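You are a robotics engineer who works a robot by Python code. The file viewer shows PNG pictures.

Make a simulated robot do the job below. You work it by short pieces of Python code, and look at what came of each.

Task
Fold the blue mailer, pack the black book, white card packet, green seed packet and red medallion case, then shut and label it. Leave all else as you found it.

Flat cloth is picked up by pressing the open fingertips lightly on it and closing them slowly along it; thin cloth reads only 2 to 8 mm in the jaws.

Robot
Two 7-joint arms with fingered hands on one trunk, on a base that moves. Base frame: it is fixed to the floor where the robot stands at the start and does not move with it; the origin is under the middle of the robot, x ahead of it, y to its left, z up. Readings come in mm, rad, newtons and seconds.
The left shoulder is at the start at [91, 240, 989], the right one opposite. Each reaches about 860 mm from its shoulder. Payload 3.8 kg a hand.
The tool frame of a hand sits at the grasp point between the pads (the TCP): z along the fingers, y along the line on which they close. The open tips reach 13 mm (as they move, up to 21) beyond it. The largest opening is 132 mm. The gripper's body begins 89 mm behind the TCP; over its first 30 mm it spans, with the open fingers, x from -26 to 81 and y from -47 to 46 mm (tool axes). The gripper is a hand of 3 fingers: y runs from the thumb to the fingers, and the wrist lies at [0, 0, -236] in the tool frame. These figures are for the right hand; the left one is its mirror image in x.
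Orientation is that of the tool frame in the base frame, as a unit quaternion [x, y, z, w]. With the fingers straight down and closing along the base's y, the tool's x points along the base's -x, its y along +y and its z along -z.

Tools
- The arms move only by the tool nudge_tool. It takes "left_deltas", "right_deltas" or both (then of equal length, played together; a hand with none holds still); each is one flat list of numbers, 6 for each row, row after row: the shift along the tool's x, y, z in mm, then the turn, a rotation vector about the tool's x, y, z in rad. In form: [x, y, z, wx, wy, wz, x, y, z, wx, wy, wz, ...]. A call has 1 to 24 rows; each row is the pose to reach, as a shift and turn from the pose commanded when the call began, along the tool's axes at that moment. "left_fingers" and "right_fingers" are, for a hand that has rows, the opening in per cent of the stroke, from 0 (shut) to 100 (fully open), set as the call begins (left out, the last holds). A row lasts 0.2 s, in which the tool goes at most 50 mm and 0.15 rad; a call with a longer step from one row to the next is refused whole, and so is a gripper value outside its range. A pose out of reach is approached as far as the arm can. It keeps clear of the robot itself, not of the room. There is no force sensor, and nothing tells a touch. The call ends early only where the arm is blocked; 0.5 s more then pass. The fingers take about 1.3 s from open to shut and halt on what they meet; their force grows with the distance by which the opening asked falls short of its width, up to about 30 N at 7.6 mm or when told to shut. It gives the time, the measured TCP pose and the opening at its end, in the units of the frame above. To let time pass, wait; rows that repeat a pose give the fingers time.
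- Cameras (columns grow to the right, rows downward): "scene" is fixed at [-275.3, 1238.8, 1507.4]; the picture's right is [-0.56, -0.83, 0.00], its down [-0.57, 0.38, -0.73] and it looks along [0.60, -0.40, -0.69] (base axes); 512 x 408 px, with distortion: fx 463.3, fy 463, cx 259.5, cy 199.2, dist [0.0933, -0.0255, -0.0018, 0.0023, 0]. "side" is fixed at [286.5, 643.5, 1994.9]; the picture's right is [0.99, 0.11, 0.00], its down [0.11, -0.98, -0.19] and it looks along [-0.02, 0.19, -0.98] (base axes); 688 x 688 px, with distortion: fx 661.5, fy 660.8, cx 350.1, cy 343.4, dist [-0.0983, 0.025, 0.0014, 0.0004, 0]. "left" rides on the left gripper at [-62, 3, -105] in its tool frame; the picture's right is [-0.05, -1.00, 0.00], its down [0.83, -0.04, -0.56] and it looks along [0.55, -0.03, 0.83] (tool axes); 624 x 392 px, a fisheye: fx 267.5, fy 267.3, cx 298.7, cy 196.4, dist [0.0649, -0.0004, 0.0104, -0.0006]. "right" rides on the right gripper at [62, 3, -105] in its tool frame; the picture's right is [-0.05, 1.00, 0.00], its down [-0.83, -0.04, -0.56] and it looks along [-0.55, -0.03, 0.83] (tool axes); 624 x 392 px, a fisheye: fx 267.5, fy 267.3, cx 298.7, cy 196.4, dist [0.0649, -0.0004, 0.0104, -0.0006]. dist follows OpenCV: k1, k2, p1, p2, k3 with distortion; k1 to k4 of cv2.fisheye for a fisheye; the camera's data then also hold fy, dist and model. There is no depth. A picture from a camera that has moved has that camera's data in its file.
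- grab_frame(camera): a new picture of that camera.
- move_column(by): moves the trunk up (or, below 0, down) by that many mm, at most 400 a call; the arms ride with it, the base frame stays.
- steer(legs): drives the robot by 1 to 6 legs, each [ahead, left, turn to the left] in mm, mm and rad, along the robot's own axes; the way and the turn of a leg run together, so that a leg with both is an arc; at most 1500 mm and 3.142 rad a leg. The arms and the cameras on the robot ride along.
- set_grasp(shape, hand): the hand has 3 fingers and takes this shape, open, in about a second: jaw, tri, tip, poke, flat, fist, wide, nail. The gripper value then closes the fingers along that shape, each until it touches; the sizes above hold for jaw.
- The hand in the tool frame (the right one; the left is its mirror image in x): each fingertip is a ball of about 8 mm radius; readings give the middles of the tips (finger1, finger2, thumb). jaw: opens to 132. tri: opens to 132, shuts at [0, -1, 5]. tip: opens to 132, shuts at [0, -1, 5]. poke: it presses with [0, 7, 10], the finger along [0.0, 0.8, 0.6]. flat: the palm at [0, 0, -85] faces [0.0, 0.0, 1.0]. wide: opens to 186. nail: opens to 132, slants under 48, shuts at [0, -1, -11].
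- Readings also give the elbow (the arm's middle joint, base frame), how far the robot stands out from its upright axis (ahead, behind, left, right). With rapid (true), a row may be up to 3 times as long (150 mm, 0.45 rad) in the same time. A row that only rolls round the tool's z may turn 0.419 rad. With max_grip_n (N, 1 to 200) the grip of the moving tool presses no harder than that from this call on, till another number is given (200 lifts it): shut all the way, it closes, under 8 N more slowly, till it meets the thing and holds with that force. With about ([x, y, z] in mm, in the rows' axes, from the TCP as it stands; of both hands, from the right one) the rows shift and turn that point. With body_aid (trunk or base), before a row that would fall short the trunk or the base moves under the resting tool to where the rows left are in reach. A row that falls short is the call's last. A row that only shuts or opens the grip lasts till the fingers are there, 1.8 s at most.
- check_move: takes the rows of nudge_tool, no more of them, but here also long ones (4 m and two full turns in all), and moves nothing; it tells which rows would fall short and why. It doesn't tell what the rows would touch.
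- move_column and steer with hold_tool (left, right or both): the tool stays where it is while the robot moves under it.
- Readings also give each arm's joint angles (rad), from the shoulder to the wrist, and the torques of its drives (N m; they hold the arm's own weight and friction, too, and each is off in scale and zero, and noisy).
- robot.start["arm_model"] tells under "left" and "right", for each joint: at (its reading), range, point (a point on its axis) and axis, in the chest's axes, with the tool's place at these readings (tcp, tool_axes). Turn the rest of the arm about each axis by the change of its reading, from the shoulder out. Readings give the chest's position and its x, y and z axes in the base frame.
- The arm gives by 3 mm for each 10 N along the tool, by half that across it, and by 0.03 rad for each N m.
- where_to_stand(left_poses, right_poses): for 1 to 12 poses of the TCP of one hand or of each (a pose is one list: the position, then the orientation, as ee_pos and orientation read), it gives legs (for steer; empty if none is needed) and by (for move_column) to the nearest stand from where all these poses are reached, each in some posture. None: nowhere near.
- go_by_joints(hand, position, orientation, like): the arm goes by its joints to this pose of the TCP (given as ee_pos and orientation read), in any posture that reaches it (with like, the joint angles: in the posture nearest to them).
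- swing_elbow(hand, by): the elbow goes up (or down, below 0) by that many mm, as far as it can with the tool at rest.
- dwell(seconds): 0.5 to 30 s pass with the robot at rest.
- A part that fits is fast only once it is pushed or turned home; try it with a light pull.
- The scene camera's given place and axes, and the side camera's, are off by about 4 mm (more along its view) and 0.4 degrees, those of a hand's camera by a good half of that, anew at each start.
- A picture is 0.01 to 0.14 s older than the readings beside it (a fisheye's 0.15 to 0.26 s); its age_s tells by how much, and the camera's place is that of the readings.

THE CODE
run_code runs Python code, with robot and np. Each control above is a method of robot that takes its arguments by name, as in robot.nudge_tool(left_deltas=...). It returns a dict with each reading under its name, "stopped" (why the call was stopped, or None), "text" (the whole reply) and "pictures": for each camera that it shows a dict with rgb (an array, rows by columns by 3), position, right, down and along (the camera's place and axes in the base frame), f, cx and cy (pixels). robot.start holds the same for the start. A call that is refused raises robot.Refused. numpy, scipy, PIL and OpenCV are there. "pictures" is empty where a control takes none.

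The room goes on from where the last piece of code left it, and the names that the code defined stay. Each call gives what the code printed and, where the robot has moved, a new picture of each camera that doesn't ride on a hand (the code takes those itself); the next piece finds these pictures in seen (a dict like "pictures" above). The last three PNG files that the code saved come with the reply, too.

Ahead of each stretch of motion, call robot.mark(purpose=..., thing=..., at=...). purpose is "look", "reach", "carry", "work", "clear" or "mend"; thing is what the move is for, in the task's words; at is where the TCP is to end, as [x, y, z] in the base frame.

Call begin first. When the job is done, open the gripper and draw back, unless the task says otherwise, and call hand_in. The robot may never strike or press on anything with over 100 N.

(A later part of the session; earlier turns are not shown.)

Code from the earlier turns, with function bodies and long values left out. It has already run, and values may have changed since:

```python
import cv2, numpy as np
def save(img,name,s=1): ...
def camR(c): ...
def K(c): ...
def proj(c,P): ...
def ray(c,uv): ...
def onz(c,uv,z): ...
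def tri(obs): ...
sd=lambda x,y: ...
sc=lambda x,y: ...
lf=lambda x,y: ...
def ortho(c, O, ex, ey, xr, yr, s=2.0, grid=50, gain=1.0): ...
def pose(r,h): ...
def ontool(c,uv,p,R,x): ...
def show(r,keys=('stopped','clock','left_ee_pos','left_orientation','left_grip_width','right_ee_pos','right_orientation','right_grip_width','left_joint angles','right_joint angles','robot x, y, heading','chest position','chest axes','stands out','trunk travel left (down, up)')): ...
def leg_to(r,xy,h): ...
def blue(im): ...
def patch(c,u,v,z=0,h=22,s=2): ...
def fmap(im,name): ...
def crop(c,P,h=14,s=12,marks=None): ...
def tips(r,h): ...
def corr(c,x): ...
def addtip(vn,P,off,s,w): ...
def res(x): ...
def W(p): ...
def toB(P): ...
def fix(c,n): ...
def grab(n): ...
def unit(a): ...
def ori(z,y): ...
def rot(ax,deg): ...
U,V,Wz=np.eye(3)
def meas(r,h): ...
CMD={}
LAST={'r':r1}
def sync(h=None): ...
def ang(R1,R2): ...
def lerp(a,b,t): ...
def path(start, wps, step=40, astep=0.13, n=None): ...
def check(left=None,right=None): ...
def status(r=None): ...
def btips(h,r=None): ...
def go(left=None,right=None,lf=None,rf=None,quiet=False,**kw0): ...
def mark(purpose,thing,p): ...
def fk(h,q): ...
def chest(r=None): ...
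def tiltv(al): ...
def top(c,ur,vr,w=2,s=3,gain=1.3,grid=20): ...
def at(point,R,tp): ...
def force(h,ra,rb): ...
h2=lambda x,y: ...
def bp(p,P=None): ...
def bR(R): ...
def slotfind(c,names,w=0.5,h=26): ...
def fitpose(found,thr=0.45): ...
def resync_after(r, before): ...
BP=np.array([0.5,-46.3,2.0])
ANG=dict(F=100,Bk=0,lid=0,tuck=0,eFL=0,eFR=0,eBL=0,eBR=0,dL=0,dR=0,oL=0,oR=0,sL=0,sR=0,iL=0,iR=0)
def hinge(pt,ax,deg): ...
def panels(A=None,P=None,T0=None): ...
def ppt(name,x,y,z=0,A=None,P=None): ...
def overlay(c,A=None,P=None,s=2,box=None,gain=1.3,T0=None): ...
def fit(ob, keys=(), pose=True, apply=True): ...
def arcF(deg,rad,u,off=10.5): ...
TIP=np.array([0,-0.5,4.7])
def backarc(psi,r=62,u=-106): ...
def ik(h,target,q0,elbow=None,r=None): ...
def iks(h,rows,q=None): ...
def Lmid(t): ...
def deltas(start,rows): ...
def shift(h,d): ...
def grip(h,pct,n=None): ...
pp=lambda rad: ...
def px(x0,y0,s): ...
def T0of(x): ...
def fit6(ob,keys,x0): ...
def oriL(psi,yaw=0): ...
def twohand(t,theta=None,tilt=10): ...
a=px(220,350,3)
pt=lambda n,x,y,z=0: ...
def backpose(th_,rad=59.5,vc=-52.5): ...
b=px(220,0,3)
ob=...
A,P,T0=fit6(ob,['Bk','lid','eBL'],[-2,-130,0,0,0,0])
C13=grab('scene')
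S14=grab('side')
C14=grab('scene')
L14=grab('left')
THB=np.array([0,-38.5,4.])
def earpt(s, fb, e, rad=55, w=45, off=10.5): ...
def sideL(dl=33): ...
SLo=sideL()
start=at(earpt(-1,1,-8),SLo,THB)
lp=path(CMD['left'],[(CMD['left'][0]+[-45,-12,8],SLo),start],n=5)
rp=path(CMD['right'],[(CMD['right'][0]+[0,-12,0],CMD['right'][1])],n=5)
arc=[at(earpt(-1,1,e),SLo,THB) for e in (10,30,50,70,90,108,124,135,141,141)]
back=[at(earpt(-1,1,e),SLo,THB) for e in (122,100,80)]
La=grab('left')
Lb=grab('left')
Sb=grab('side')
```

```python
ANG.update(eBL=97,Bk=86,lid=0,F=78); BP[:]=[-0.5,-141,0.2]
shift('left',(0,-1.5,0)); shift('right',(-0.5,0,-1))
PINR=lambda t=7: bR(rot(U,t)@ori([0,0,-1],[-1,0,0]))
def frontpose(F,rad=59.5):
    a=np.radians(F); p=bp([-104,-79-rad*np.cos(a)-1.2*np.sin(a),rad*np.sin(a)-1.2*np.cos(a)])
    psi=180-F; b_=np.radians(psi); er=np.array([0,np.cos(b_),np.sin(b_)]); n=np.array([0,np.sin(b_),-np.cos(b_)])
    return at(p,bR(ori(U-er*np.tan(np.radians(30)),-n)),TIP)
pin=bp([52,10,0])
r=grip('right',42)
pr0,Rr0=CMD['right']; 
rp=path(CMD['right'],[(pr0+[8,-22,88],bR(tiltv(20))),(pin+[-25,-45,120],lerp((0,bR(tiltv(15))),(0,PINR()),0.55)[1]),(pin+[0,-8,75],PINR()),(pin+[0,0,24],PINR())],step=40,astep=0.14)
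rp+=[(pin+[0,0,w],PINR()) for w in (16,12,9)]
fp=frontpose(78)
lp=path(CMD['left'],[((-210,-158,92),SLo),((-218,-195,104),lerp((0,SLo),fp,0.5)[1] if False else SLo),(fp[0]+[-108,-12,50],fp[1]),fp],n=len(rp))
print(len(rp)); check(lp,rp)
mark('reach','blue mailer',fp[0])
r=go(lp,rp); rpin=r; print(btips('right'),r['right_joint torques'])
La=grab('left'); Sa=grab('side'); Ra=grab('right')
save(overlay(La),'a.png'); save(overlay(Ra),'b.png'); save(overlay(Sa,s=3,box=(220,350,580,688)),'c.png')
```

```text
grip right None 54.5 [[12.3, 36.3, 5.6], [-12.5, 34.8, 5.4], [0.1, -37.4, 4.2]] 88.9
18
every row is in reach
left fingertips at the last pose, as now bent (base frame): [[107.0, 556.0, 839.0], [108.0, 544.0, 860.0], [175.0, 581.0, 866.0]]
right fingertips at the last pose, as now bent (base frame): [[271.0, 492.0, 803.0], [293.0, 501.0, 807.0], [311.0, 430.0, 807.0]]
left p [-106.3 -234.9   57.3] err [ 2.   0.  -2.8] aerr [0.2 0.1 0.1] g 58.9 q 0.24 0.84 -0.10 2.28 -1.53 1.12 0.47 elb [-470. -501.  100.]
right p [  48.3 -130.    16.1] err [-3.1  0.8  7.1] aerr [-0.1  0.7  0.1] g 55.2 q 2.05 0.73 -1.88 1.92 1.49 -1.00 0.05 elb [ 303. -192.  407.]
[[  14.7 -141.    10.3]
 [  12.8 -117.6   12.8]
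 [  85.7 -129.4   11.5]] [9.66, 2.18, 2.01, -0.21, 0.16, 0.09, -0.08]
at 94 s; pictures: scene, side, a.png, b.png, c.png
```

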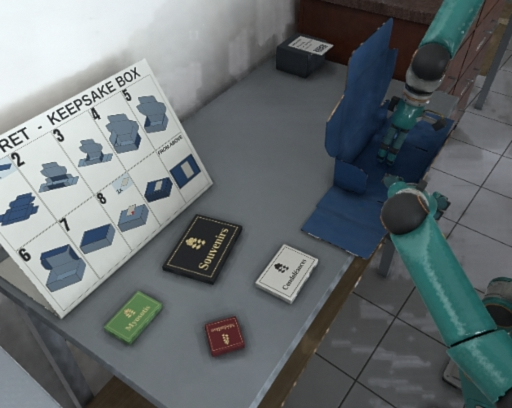

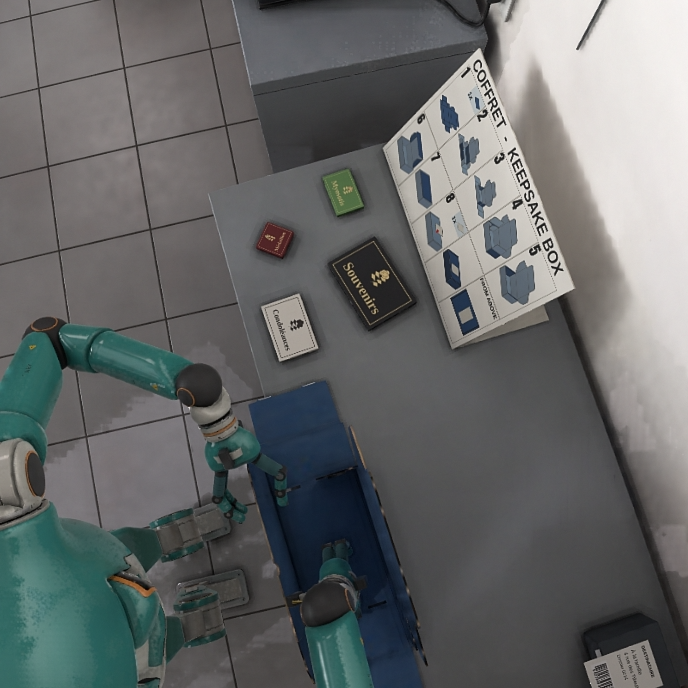

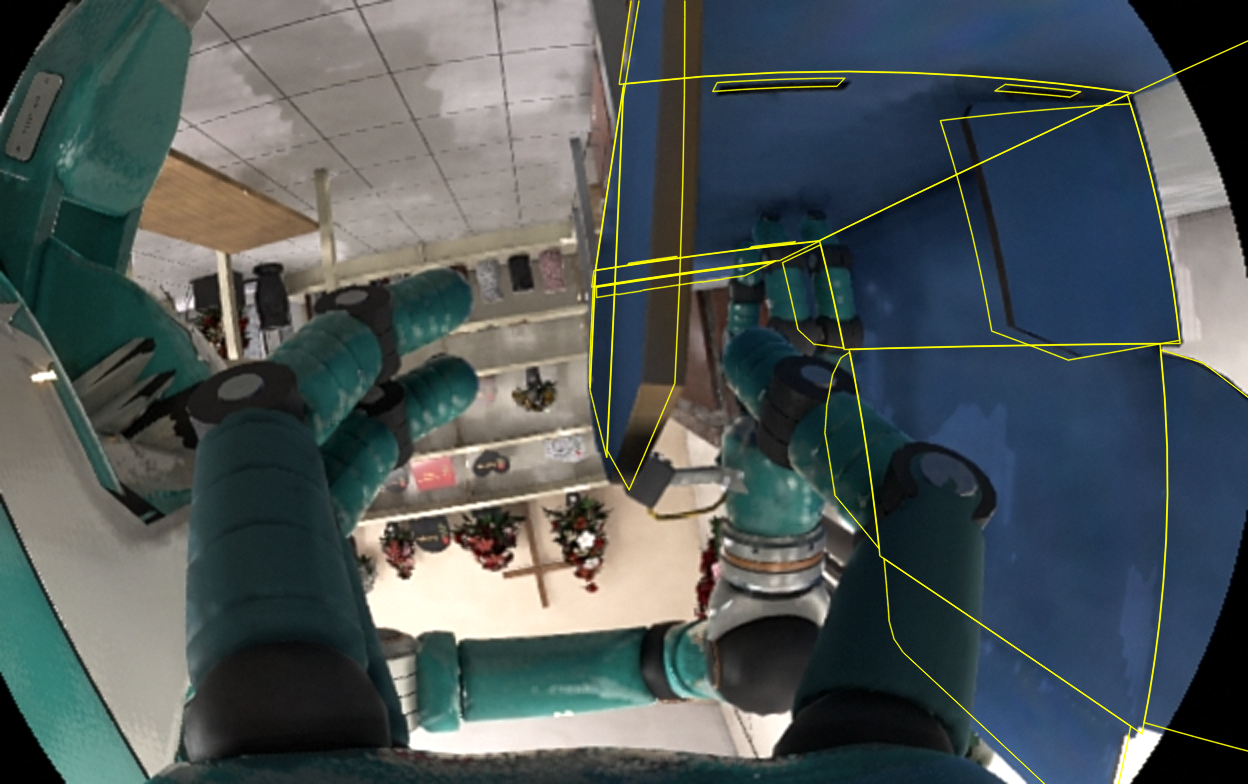

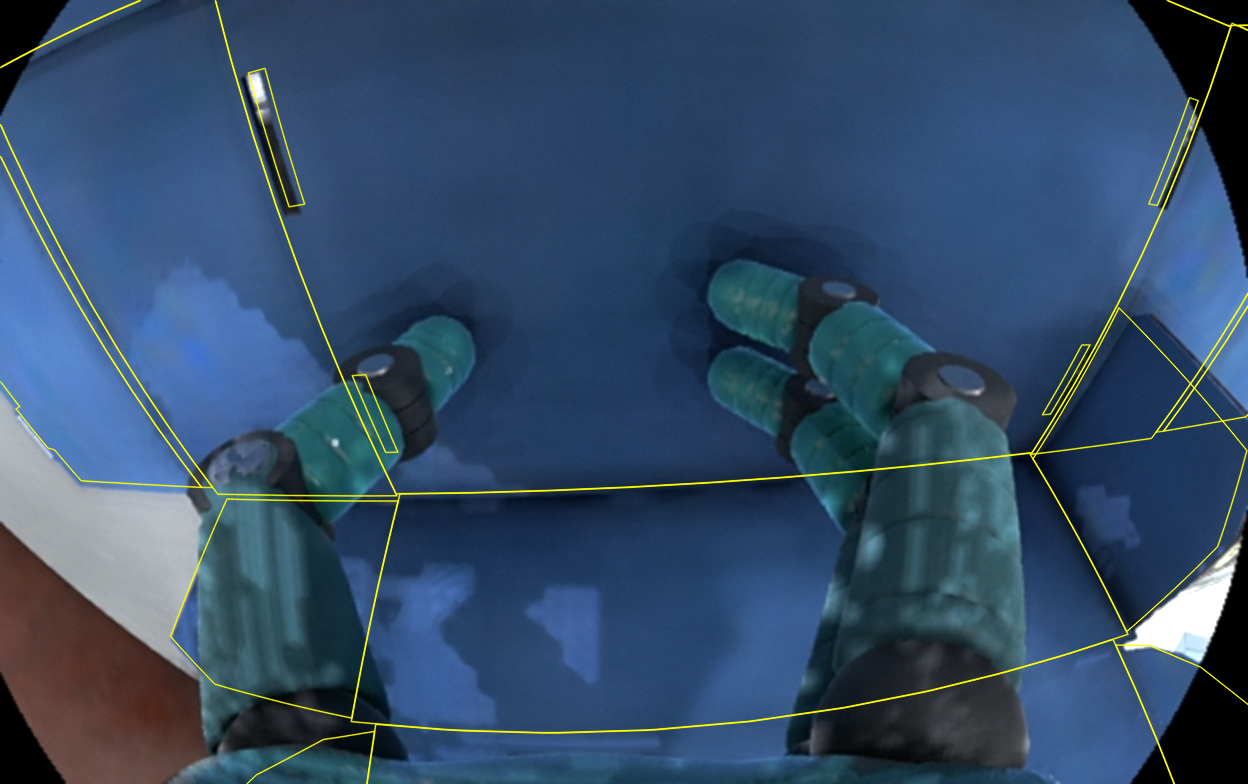

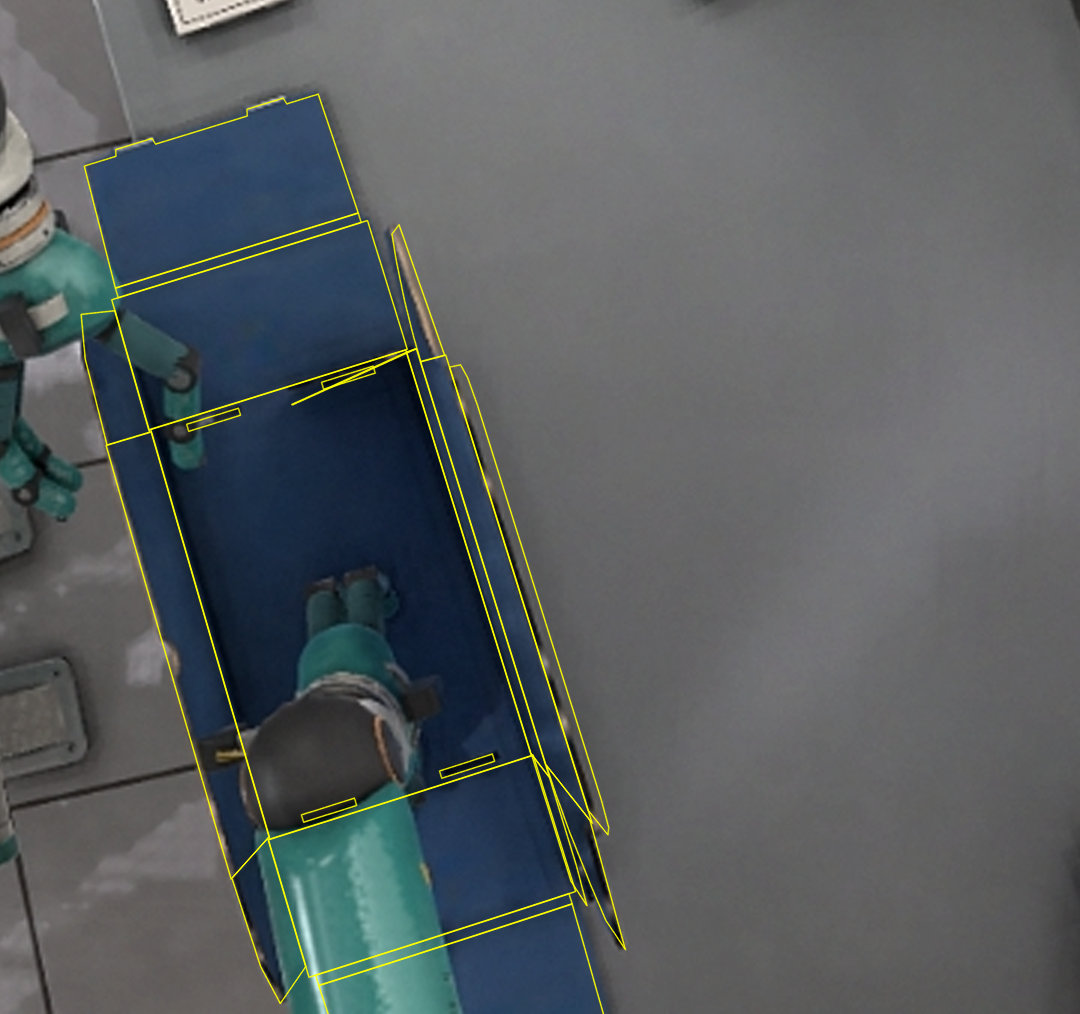

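```python
ANG.update(eBL=91,Bk=87); shift('left',(1.2,0,-2.0))
mark('work','blue mailer',frontpose(137)[0])
go([frontpose(78)],lf=8,quiet=True); r=grip('left',0,18)
lp=[frontpose(t) for t in (86,94,102,110,118,125,131,135,137,137)]
r=go(lp); La=grab('left'); Sa=grab('side')
lp=[frontpose(t) for t in (130,122,114,106,99,94,91)]
mark('clear','blue mailer',lp[-1][0])
r=go(lp,quiet=True); r=grip('left',45); status()
ANG.update(F=137); save(overlay(Sa,s=3,box=(220,350,580,688)),'a.png')
ANG.update(F=91); Sb=grab('side'); Lb=grab('left')
save(overlay(Lb),'b.png'); save(overlay(Sb,s=3,box=(220,350,580,688)),'c.png')
```

```text
grip left None 0.3 [[-12.4, 6.0, 5.5], [11.6, 6.2, 4.1], [0.4, -9.9, 2.9]] 95.9
left p [-109.7 -176.7   45.1] err [-1.3 -0.4  1.7] aerr [ 0.1 -0.4  0.2] g 0.6 q 0.71 0.78 -0.35 1.58 -1.08 1.54 1.01 elb [-429. -366.  117.]
right p [  49.7 -128.9   17.6] err [-1.8  1.9  8.6] aerr [-0.1  0.9 -0. ] g 55.8 q 2.04 0.73 -1.88 1.92 1.49 -1.00 0.05 elb [ 309. -192.  407.]
grip left None 58.3 [[-11.3, 36.6, 5.2], [12.3, 37.2, 5.7], [0.0, -39.3, 4.2]] 101.8
left p [-108.7 -221.5   62.8] err [-0.4 -0.5  0.9] aerr [ 0.2 -0.2  0.3] g 58.3 q 0.36 0.87 -0.14 2.16 -1.41 1.21 0.63 elb [-474. -466.  110.]
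right p [  49.1 -129.    17.7] err [-2.4  1.8  8.7] aerr [-0.1  1.2  0.1] g 55.2 q 2.04 0.73 -1.88 1.92 1.49 -1.00 0.05 elb [ 309. -192.  407.]
at 102 s; pictures: scene, side, a.png, b.png, c.png
```

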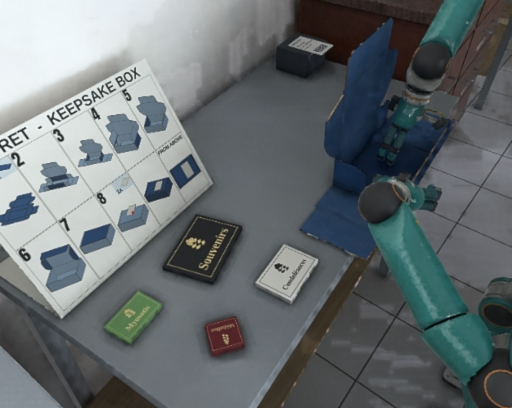

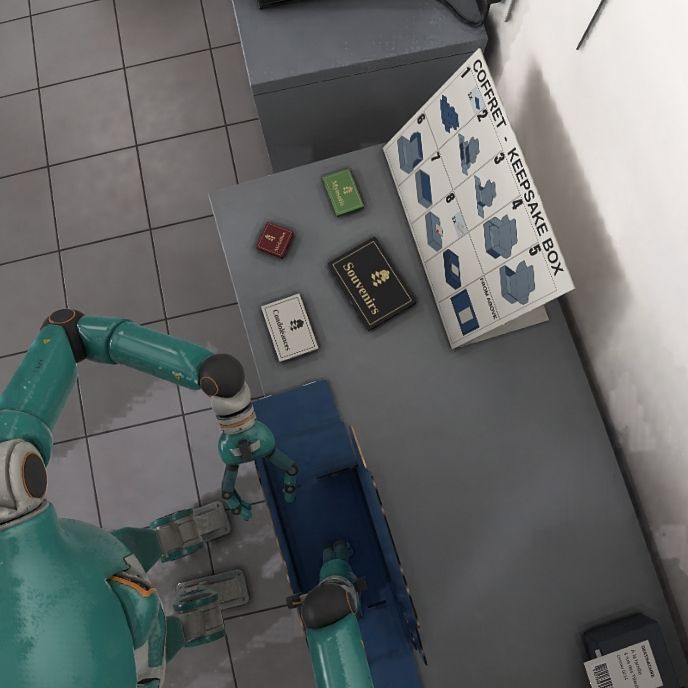

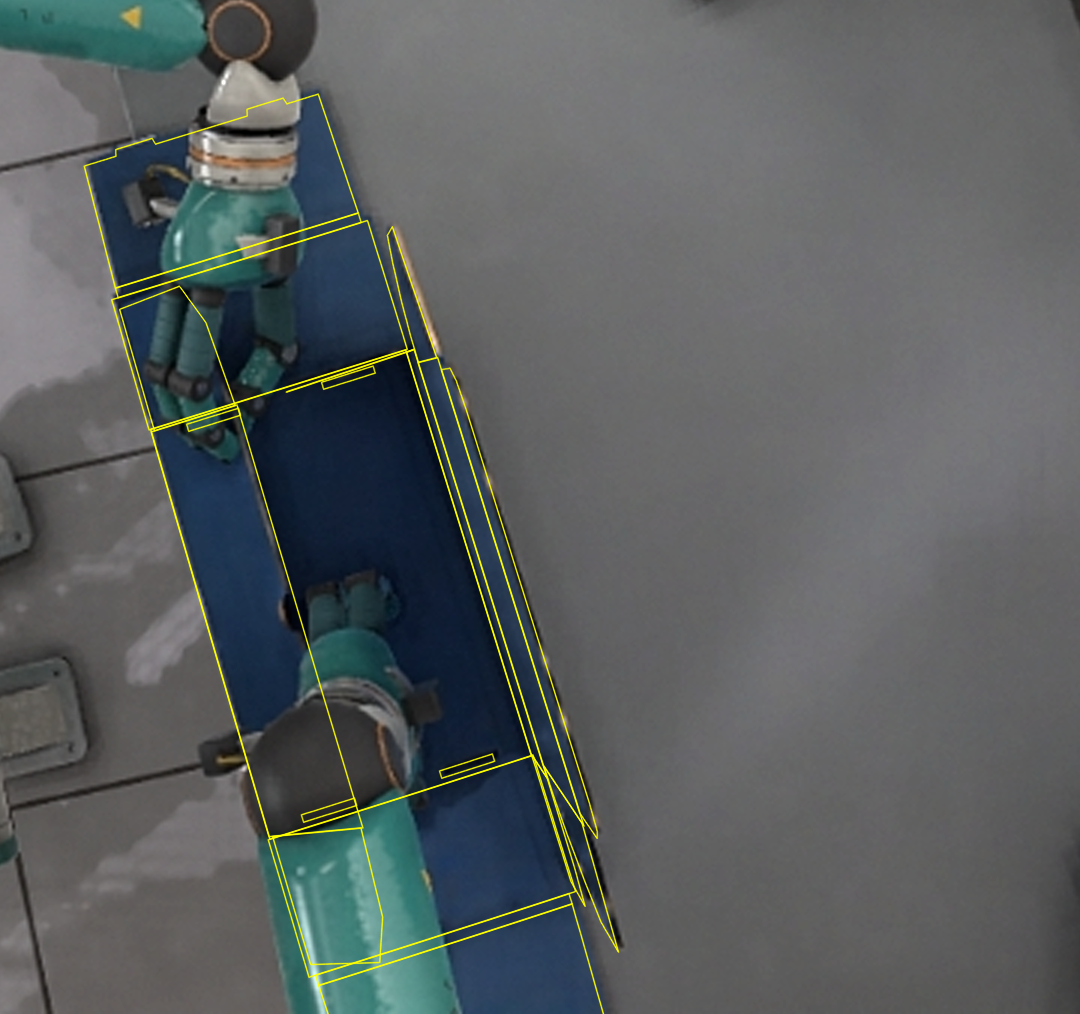

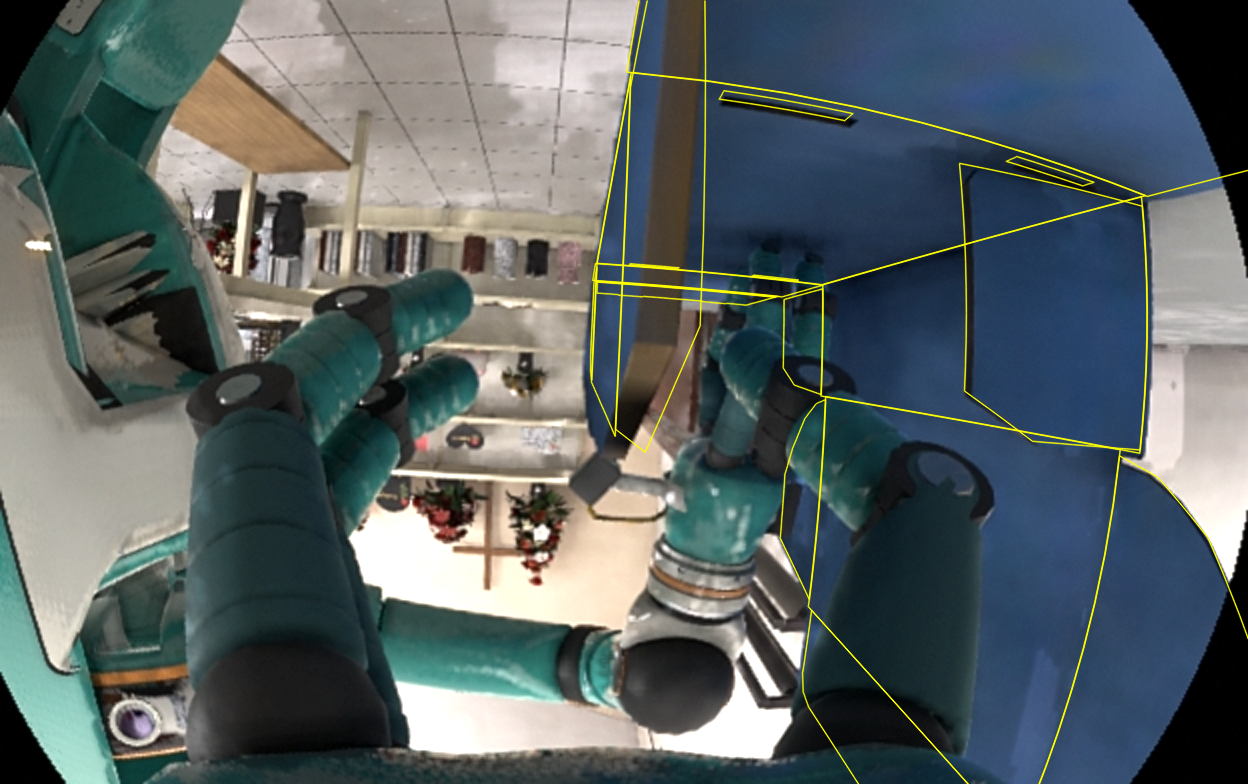

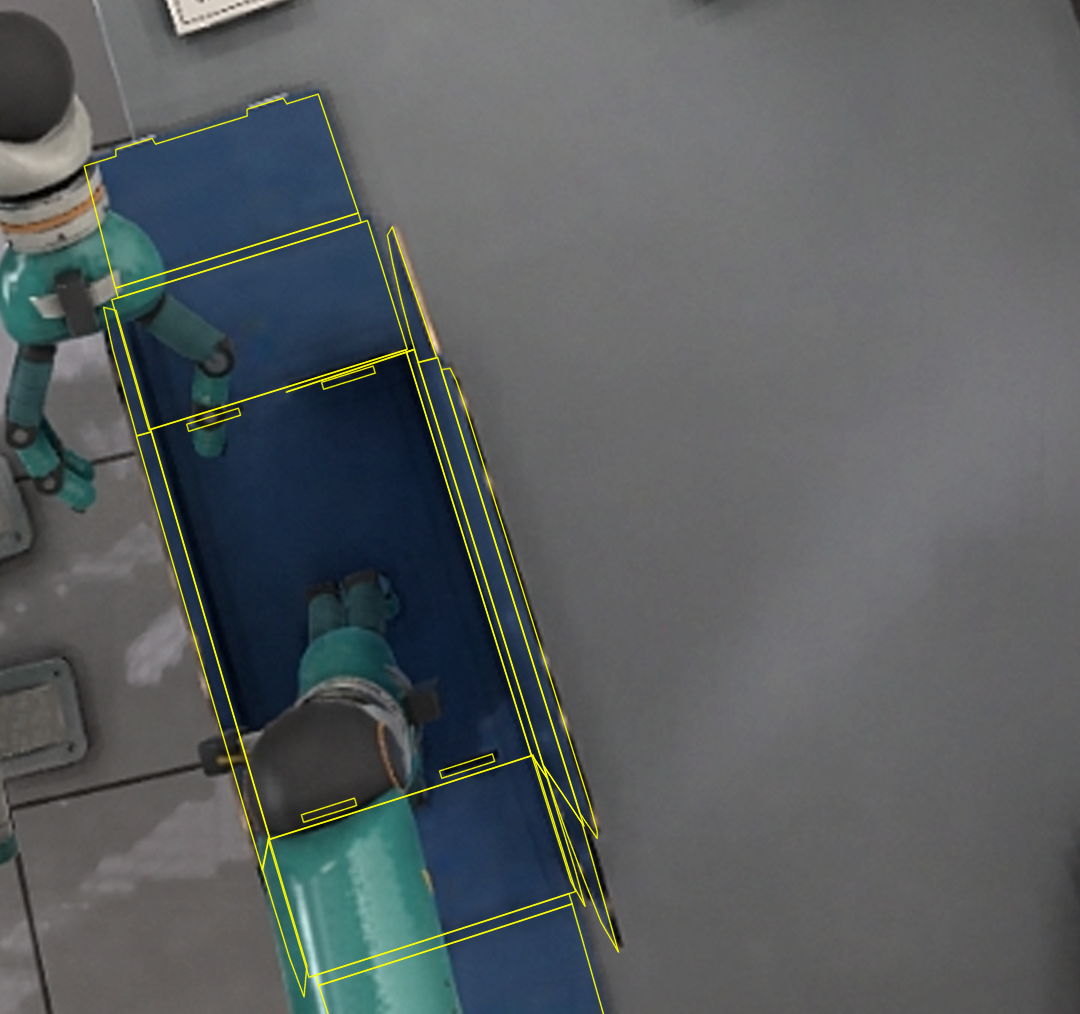

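```python
ANG.update(F=90); BP[:]=[-1,-140.7,0.2]
FUP=np.array([12,37.,5.3])
def earseq(Ro,s,fb,tp,final=146):
    a=[at(earpt(s,fb,e,rad=rd,w=52),Ro,tp) for e,rd in ((-8,56),(10,55),(30,52),(50,48),(70,43),(90,39.5))]
    pf=earpt(s,fb,90,rad=39.5,w=52); v=39.5; al=np.radians(180-final)
    du=(v*np.cos(al)-10.5)/np.sin(al)      # ball centre, along u from the crease, for that ear angle
    pe=bp([s*(120.5-du),fb*(79-v),52])
    b_=[at(pf+(pe-pf)*t,Ro,tp) for t in (0.25,0.5,0.72,0.88,1,1)]
    c_=[at(pf+(pe-pf)*t,Ro,tp) for t in (0.7,0.3,-0.2)]
    return a,b_,c_
a_,b_,c_=earseq(SLo,-1,-1,FUP)
print(b_[-1][0],b_[-1][0]+SLo@THB,b_[-1][0]+SLo@FUP)
lp=path(CMD['left'],[a_[0]],n=3)+a_[1:]+b_
check(lp+c_)
mark('work','blue mailer',lp[-1][0])
r=go(lp); La=grab('left'); Sa=grab('side')
mark('clear','blue mailer',c_[-1][0])
r=go(c_); Lb=grab('left'); Sb=grab('side'); Rb=grab('right')
ANG.update(eFL=146,eBL=146); save(overlay(Sa,s=3,box=(220,350,580,688)),'a.png')
ANG.update(eFL=95,eBL=95); save(overlay(Lb),'b.png'); save(np.hstack([overlay(Sb,s=5,box=(240,440,400,540),gain=2),np.clip(cv2.resize(Sb['rgb'][440:540,240:400],None,fx=5,fy=5,interpolation=cv2.INTER_CUBIC)*2.5,0,255).astype(np.uint8)]),'c.png')
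```

```text
[ -92.7 -143.5   44.8] [ -89.5 -105.    42.6] [ -81.6 -180.5   52. ]
every row is in reach
left fingertips at the last pose, as now bent (base frame): [[169.0, 634.0, 834.0], [175.0, 622.0, 854.0], [241.0, 659.0, 845.0]]
left p [ -93.7 -147.    46.9] err [-1.  -3.5  2.1] aerr [-0.1 -0.  -0.4] g 57.8 q 0.61 0.81 -0.27 1.91 -1.46 1.25 0.60 elb [-445. -395.  111.]
right p [  49.4 -127.1   18. ] err [-2.1  3.7  9. ] aerr [ 0.2  1.1 -0.2] g 55.6 q 2.05 0.74 -1.88 1.92 1.49 -1.00 0.05 elb [ 310. -193.  406.]
left p [-153.3 -145.    45.5] err [-0.3 -1.3  0.7] aerr [ 0.2 -0.2  0.2] g 58.7 q 0.53 0.88 -0.16 1.86 -1.36 1.31 0.47 elb [-466. -417.  122.]
right p [  46.2 -129.4   16. ] err [-5.3  1.4  7. ] aerr [-0.   1.  -0.1] g 46.8 q 2.04 0.73 -1.88 1.91 1.49 -0.99 0.06 elb [ 302. -193.  406.]
at 107 s; pictures: scene, side, a.png, b.png, c.png
```

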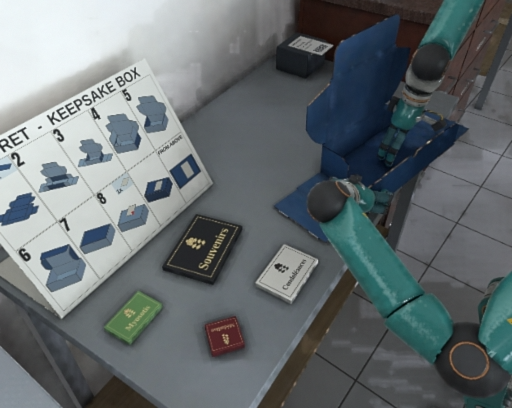

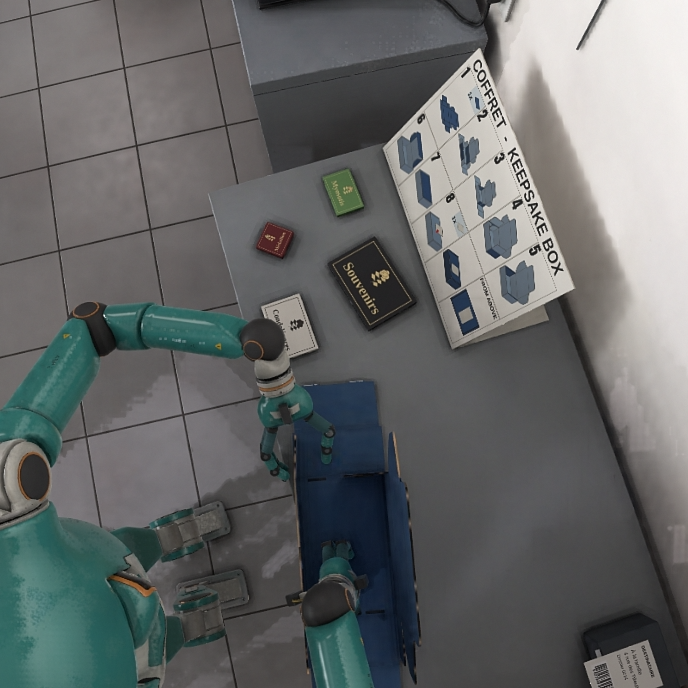

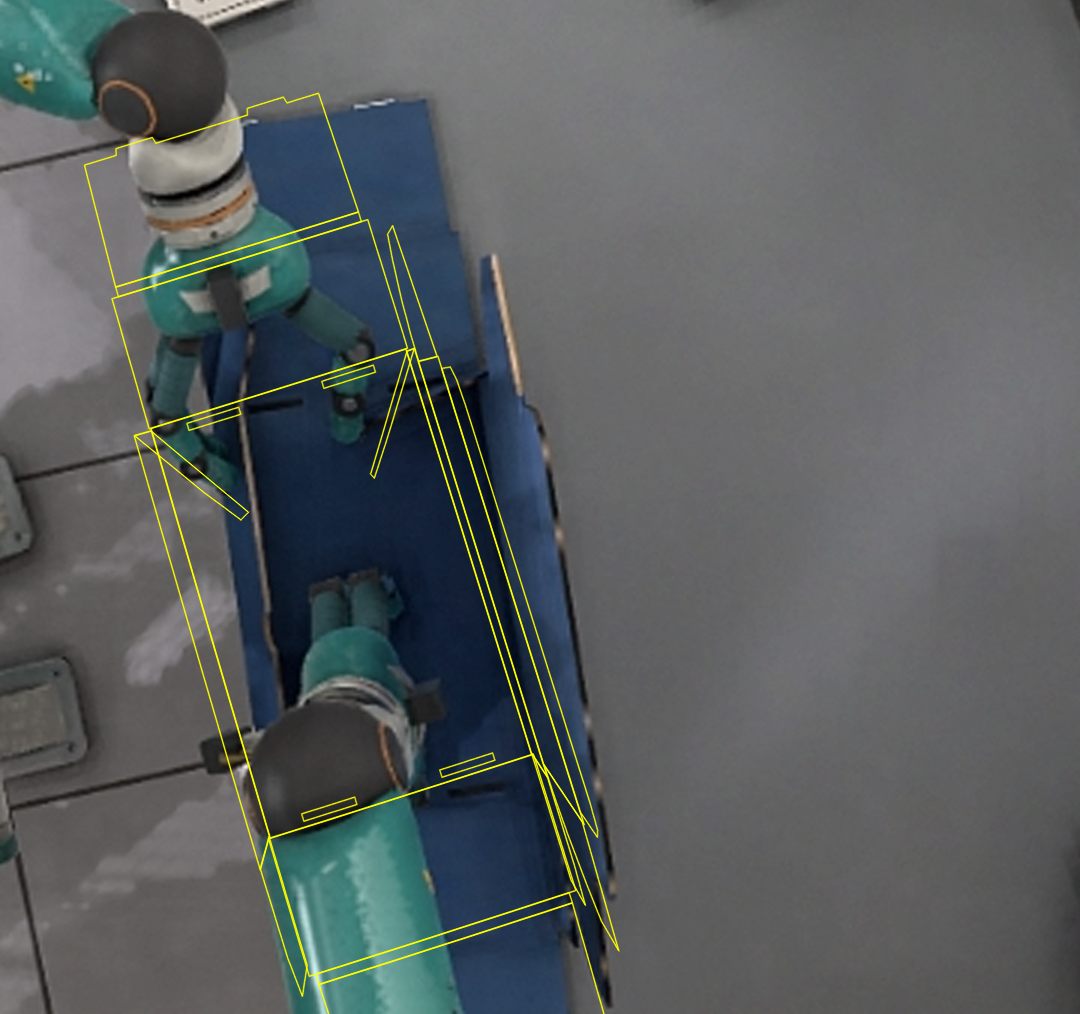

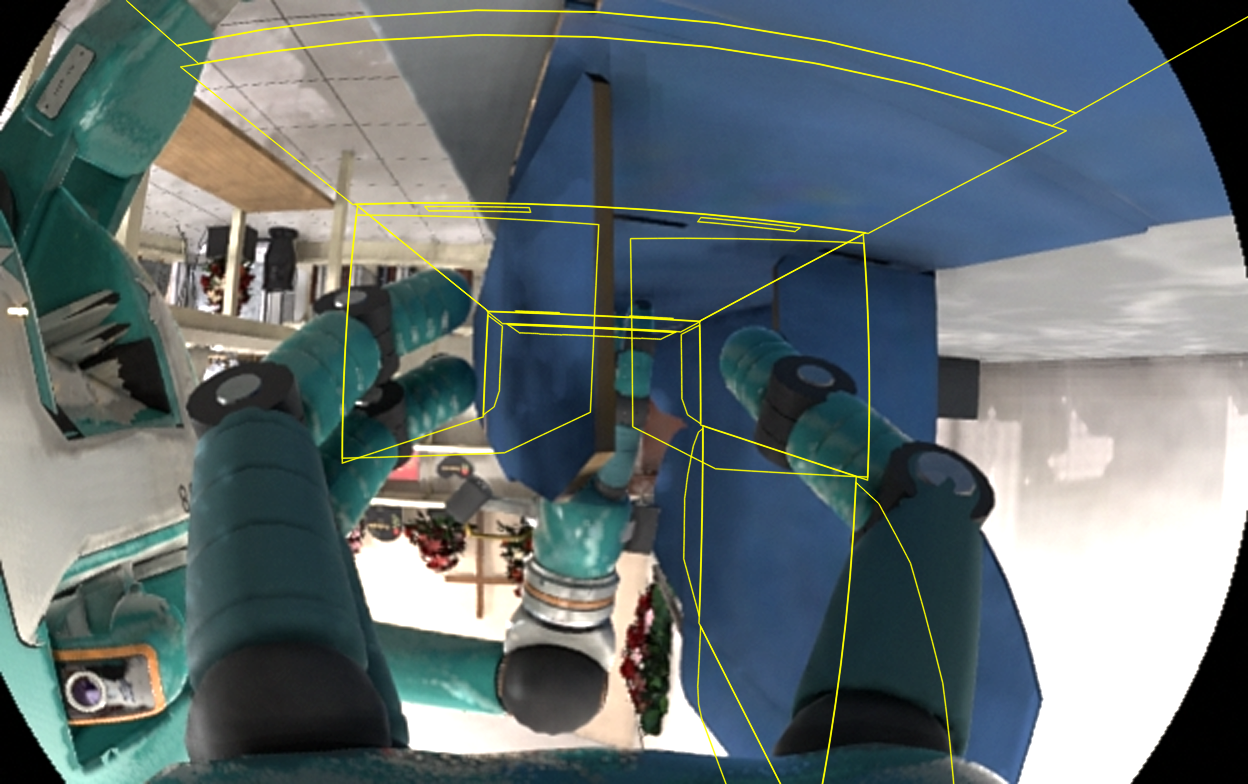

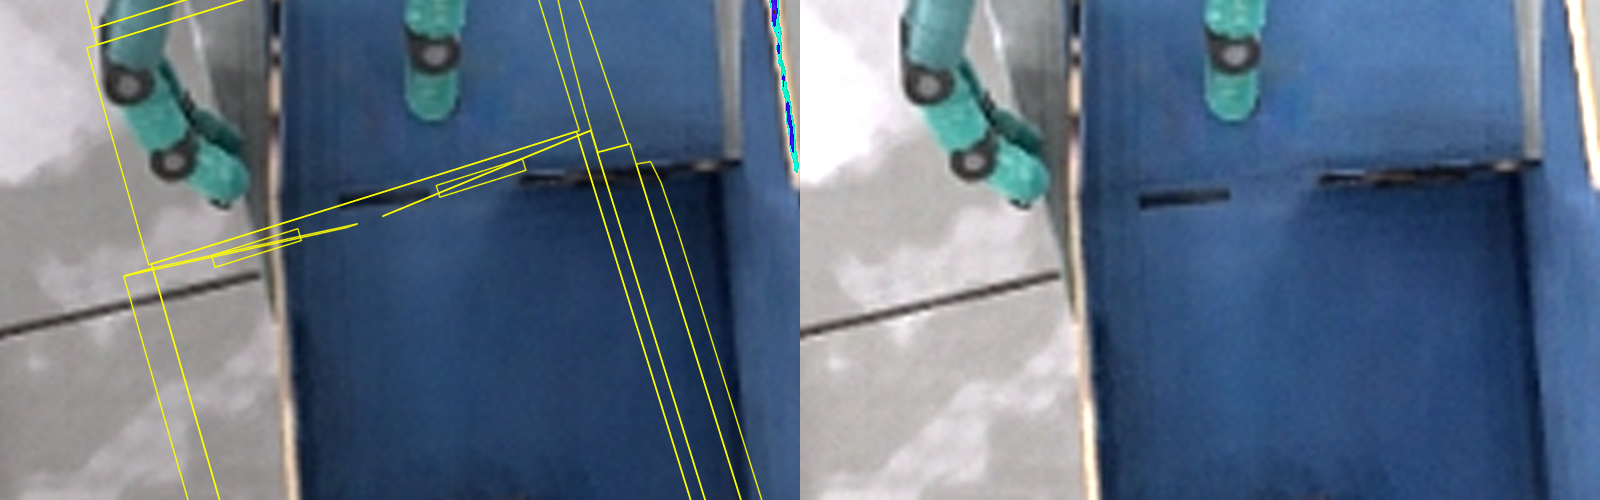

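```python
save(np.clip(Sb['rgb'][350:688,220:580]*2.0,0,255).astype(np.uint8),'a.png',3)
save(np.clip(Lb['rgb'][0:200,180:500]*1.8,0,255).astype(np.uint8),'b.png',4)
save(np.clip(Rb['rgb']*1.5,0,255).astype(np.uint8),'c.png',2)
```

```text
at 107 s; pictures: a.png, b.png, c.png
```

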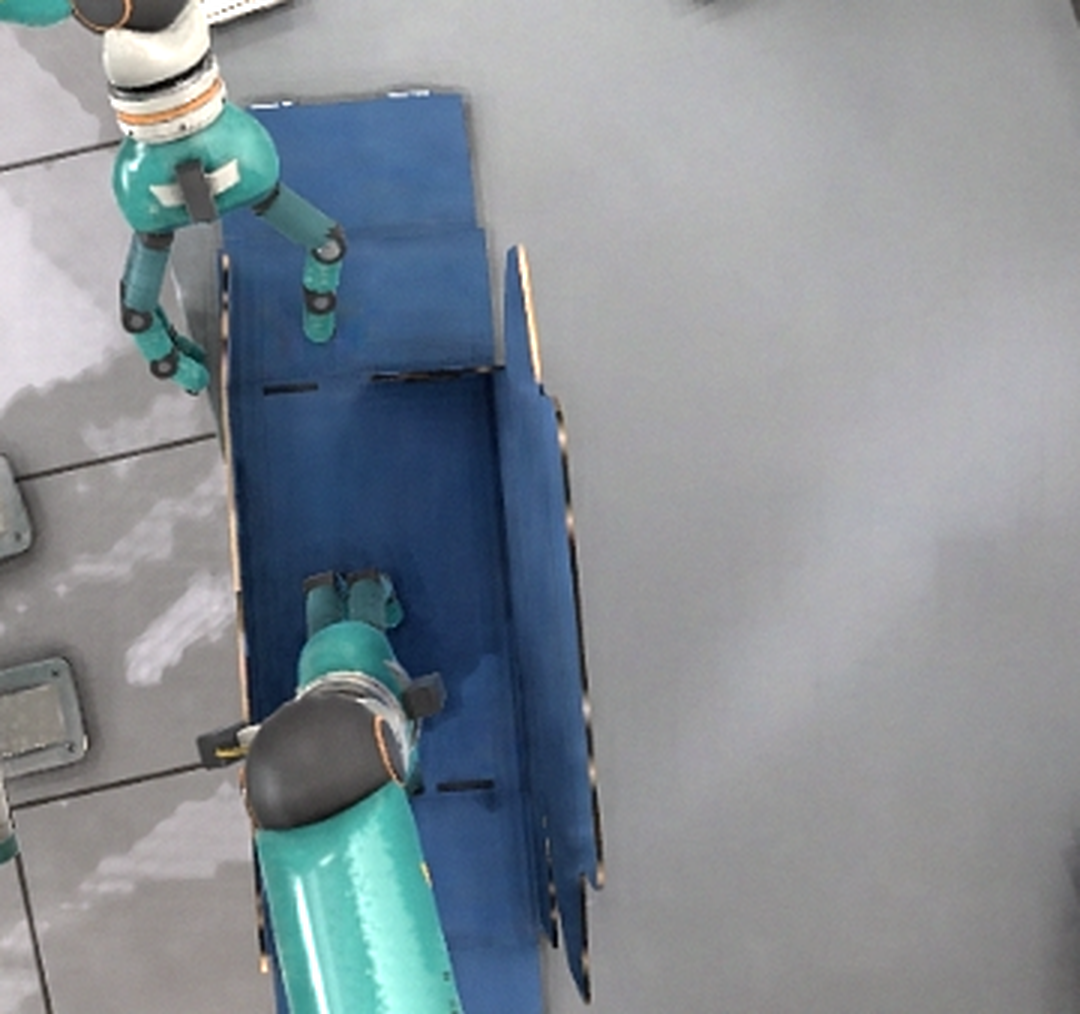

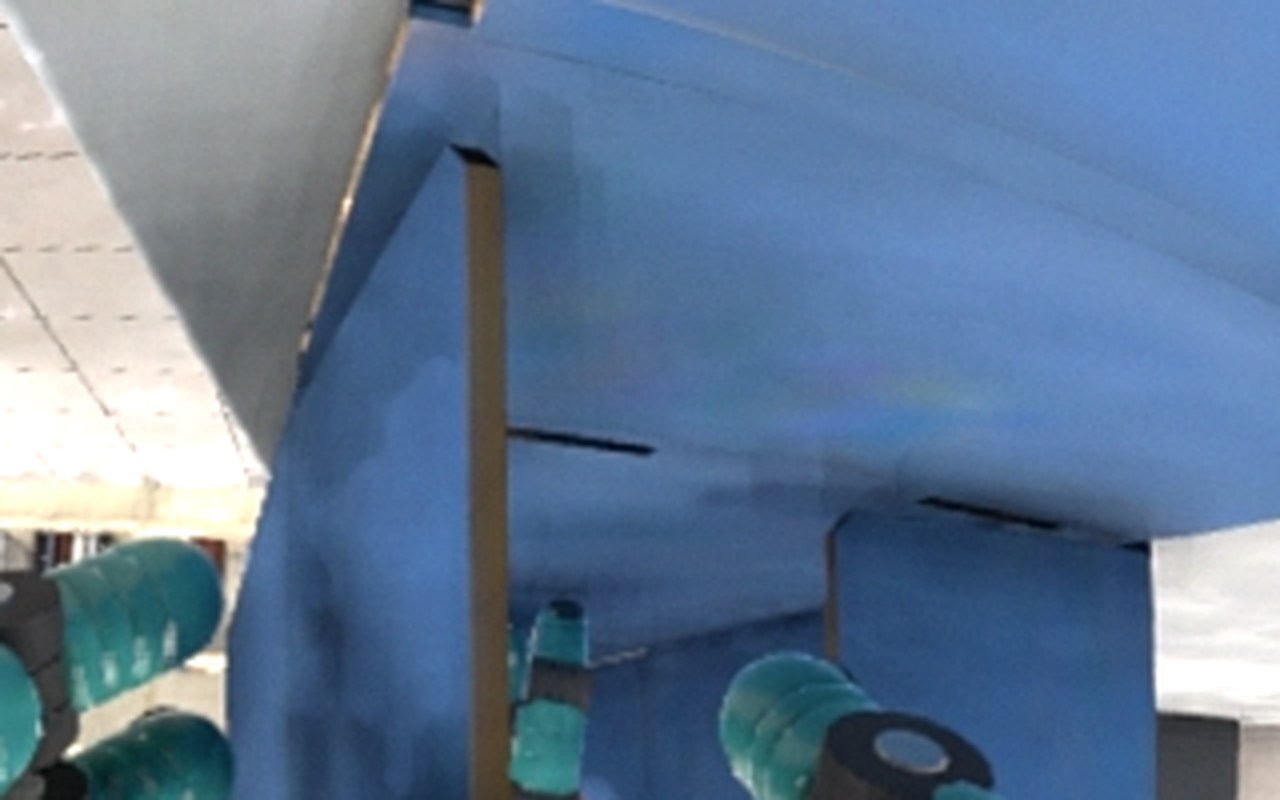

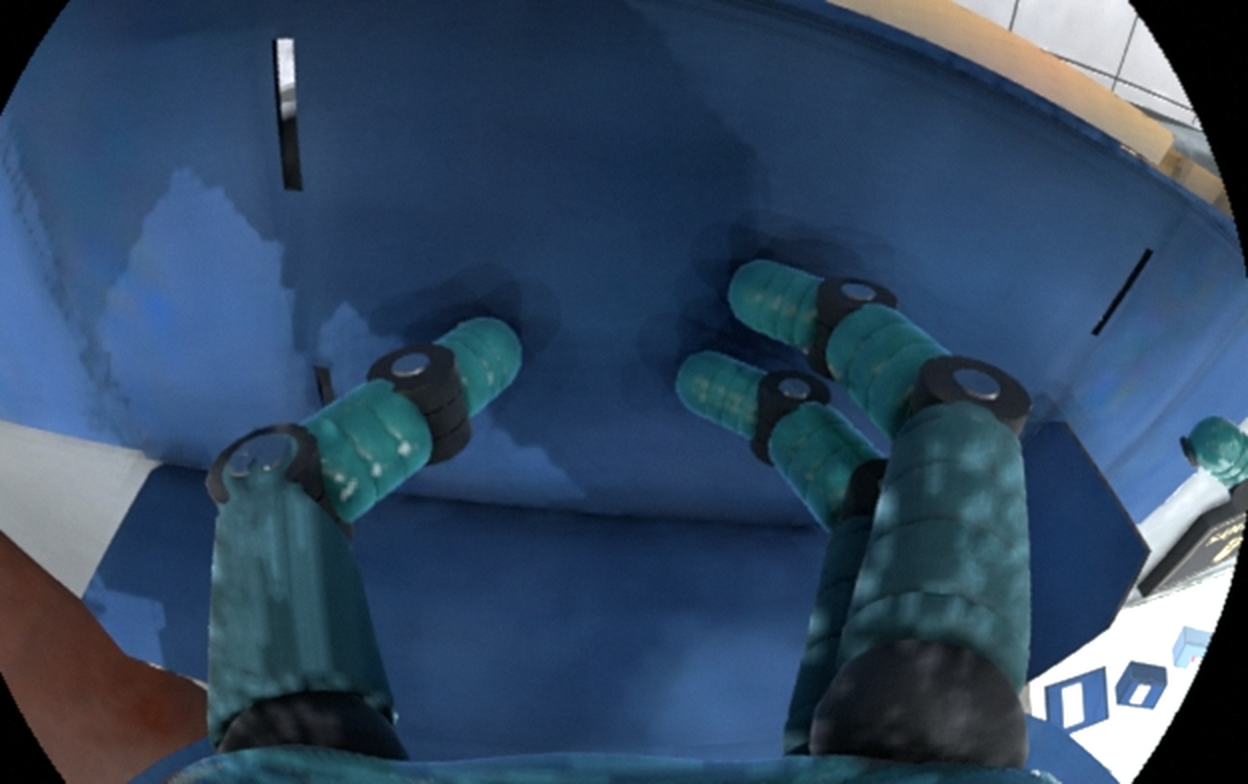

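```python
b4=px(180,0,4)
ANG.update(eFL=10,eBL=91,F=90,Bk=85); BP[:]=[0,-115,-14]
ob=[(Sb,a(290,388),'base',-116.4,-41.7),(Sb,a(466,786),'base',116.4,41.7),(Sb,a(461,95),'iL',-284,74),(Sb,a(586,1000),'dR',181,281,-1),(Sb,a(520,246),'dL',-181,281,-1),(Sb,a(264,971),'eFR',195,-139,-1),(Sb,a(372,379),'eBL',-195,139,-1),
(Rb,h2(285,39),'base',116.4,-57.7),(Rb,h2(294,190),'base',116.4,-25.7),(Rb,h2(1150,250),'base',-116.4,-57.7),(Rb,h2(1096,334),'base',-116.4,-25.7),(Rb,h2(1148,550),'eBL',-195,139),
(Lb,h2(613,452),'eFL',-195,-139),(Lb,b4(655,451),'base',-116.4,-25.7)]
fit(ob,['F','Bk','eFL','eBL'])
save(overlay(Lb),'a.png'); save(overlay(Sb,s=3,box=(220,350,580,688)),'c.png')
print(LAST['r']['right_fingertips'],btips('left'),ppt('F',-120,-157),ppt('eFL',-195,-139))
```

```text
pose [   2.6 -119.1  -12.5] {'F': 93.9, 'Bk': 87.6, 'eFL': 4.1, 'eBL': 91.1} res mm [ 0.   1.1 -1.3 -1.1 -0.4 -0.2  0.8  1.6 -0.1 -1.4 -0.   0.9 -1.  -0.6  2.   0.4  2.3 -1.1 -2.5 -0.1 -2.6 -0.9 -1.2 -0.7 -0.1 -1.5 -0.2 -1.9]
[[11.8, 38.3, 3.6], [-11.9, 27.2, 4.5], [0.3, -24.3, 1.7]] [[-155.4 -181.9   32.7]
 [-142.3 -182.2   52.3]
 [-150.  -107.4   43. ]] [-130.4 -165.    77.8] [-202.6 -144.9   59.5]
at 107 s; pictures: a.png, c.png
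```

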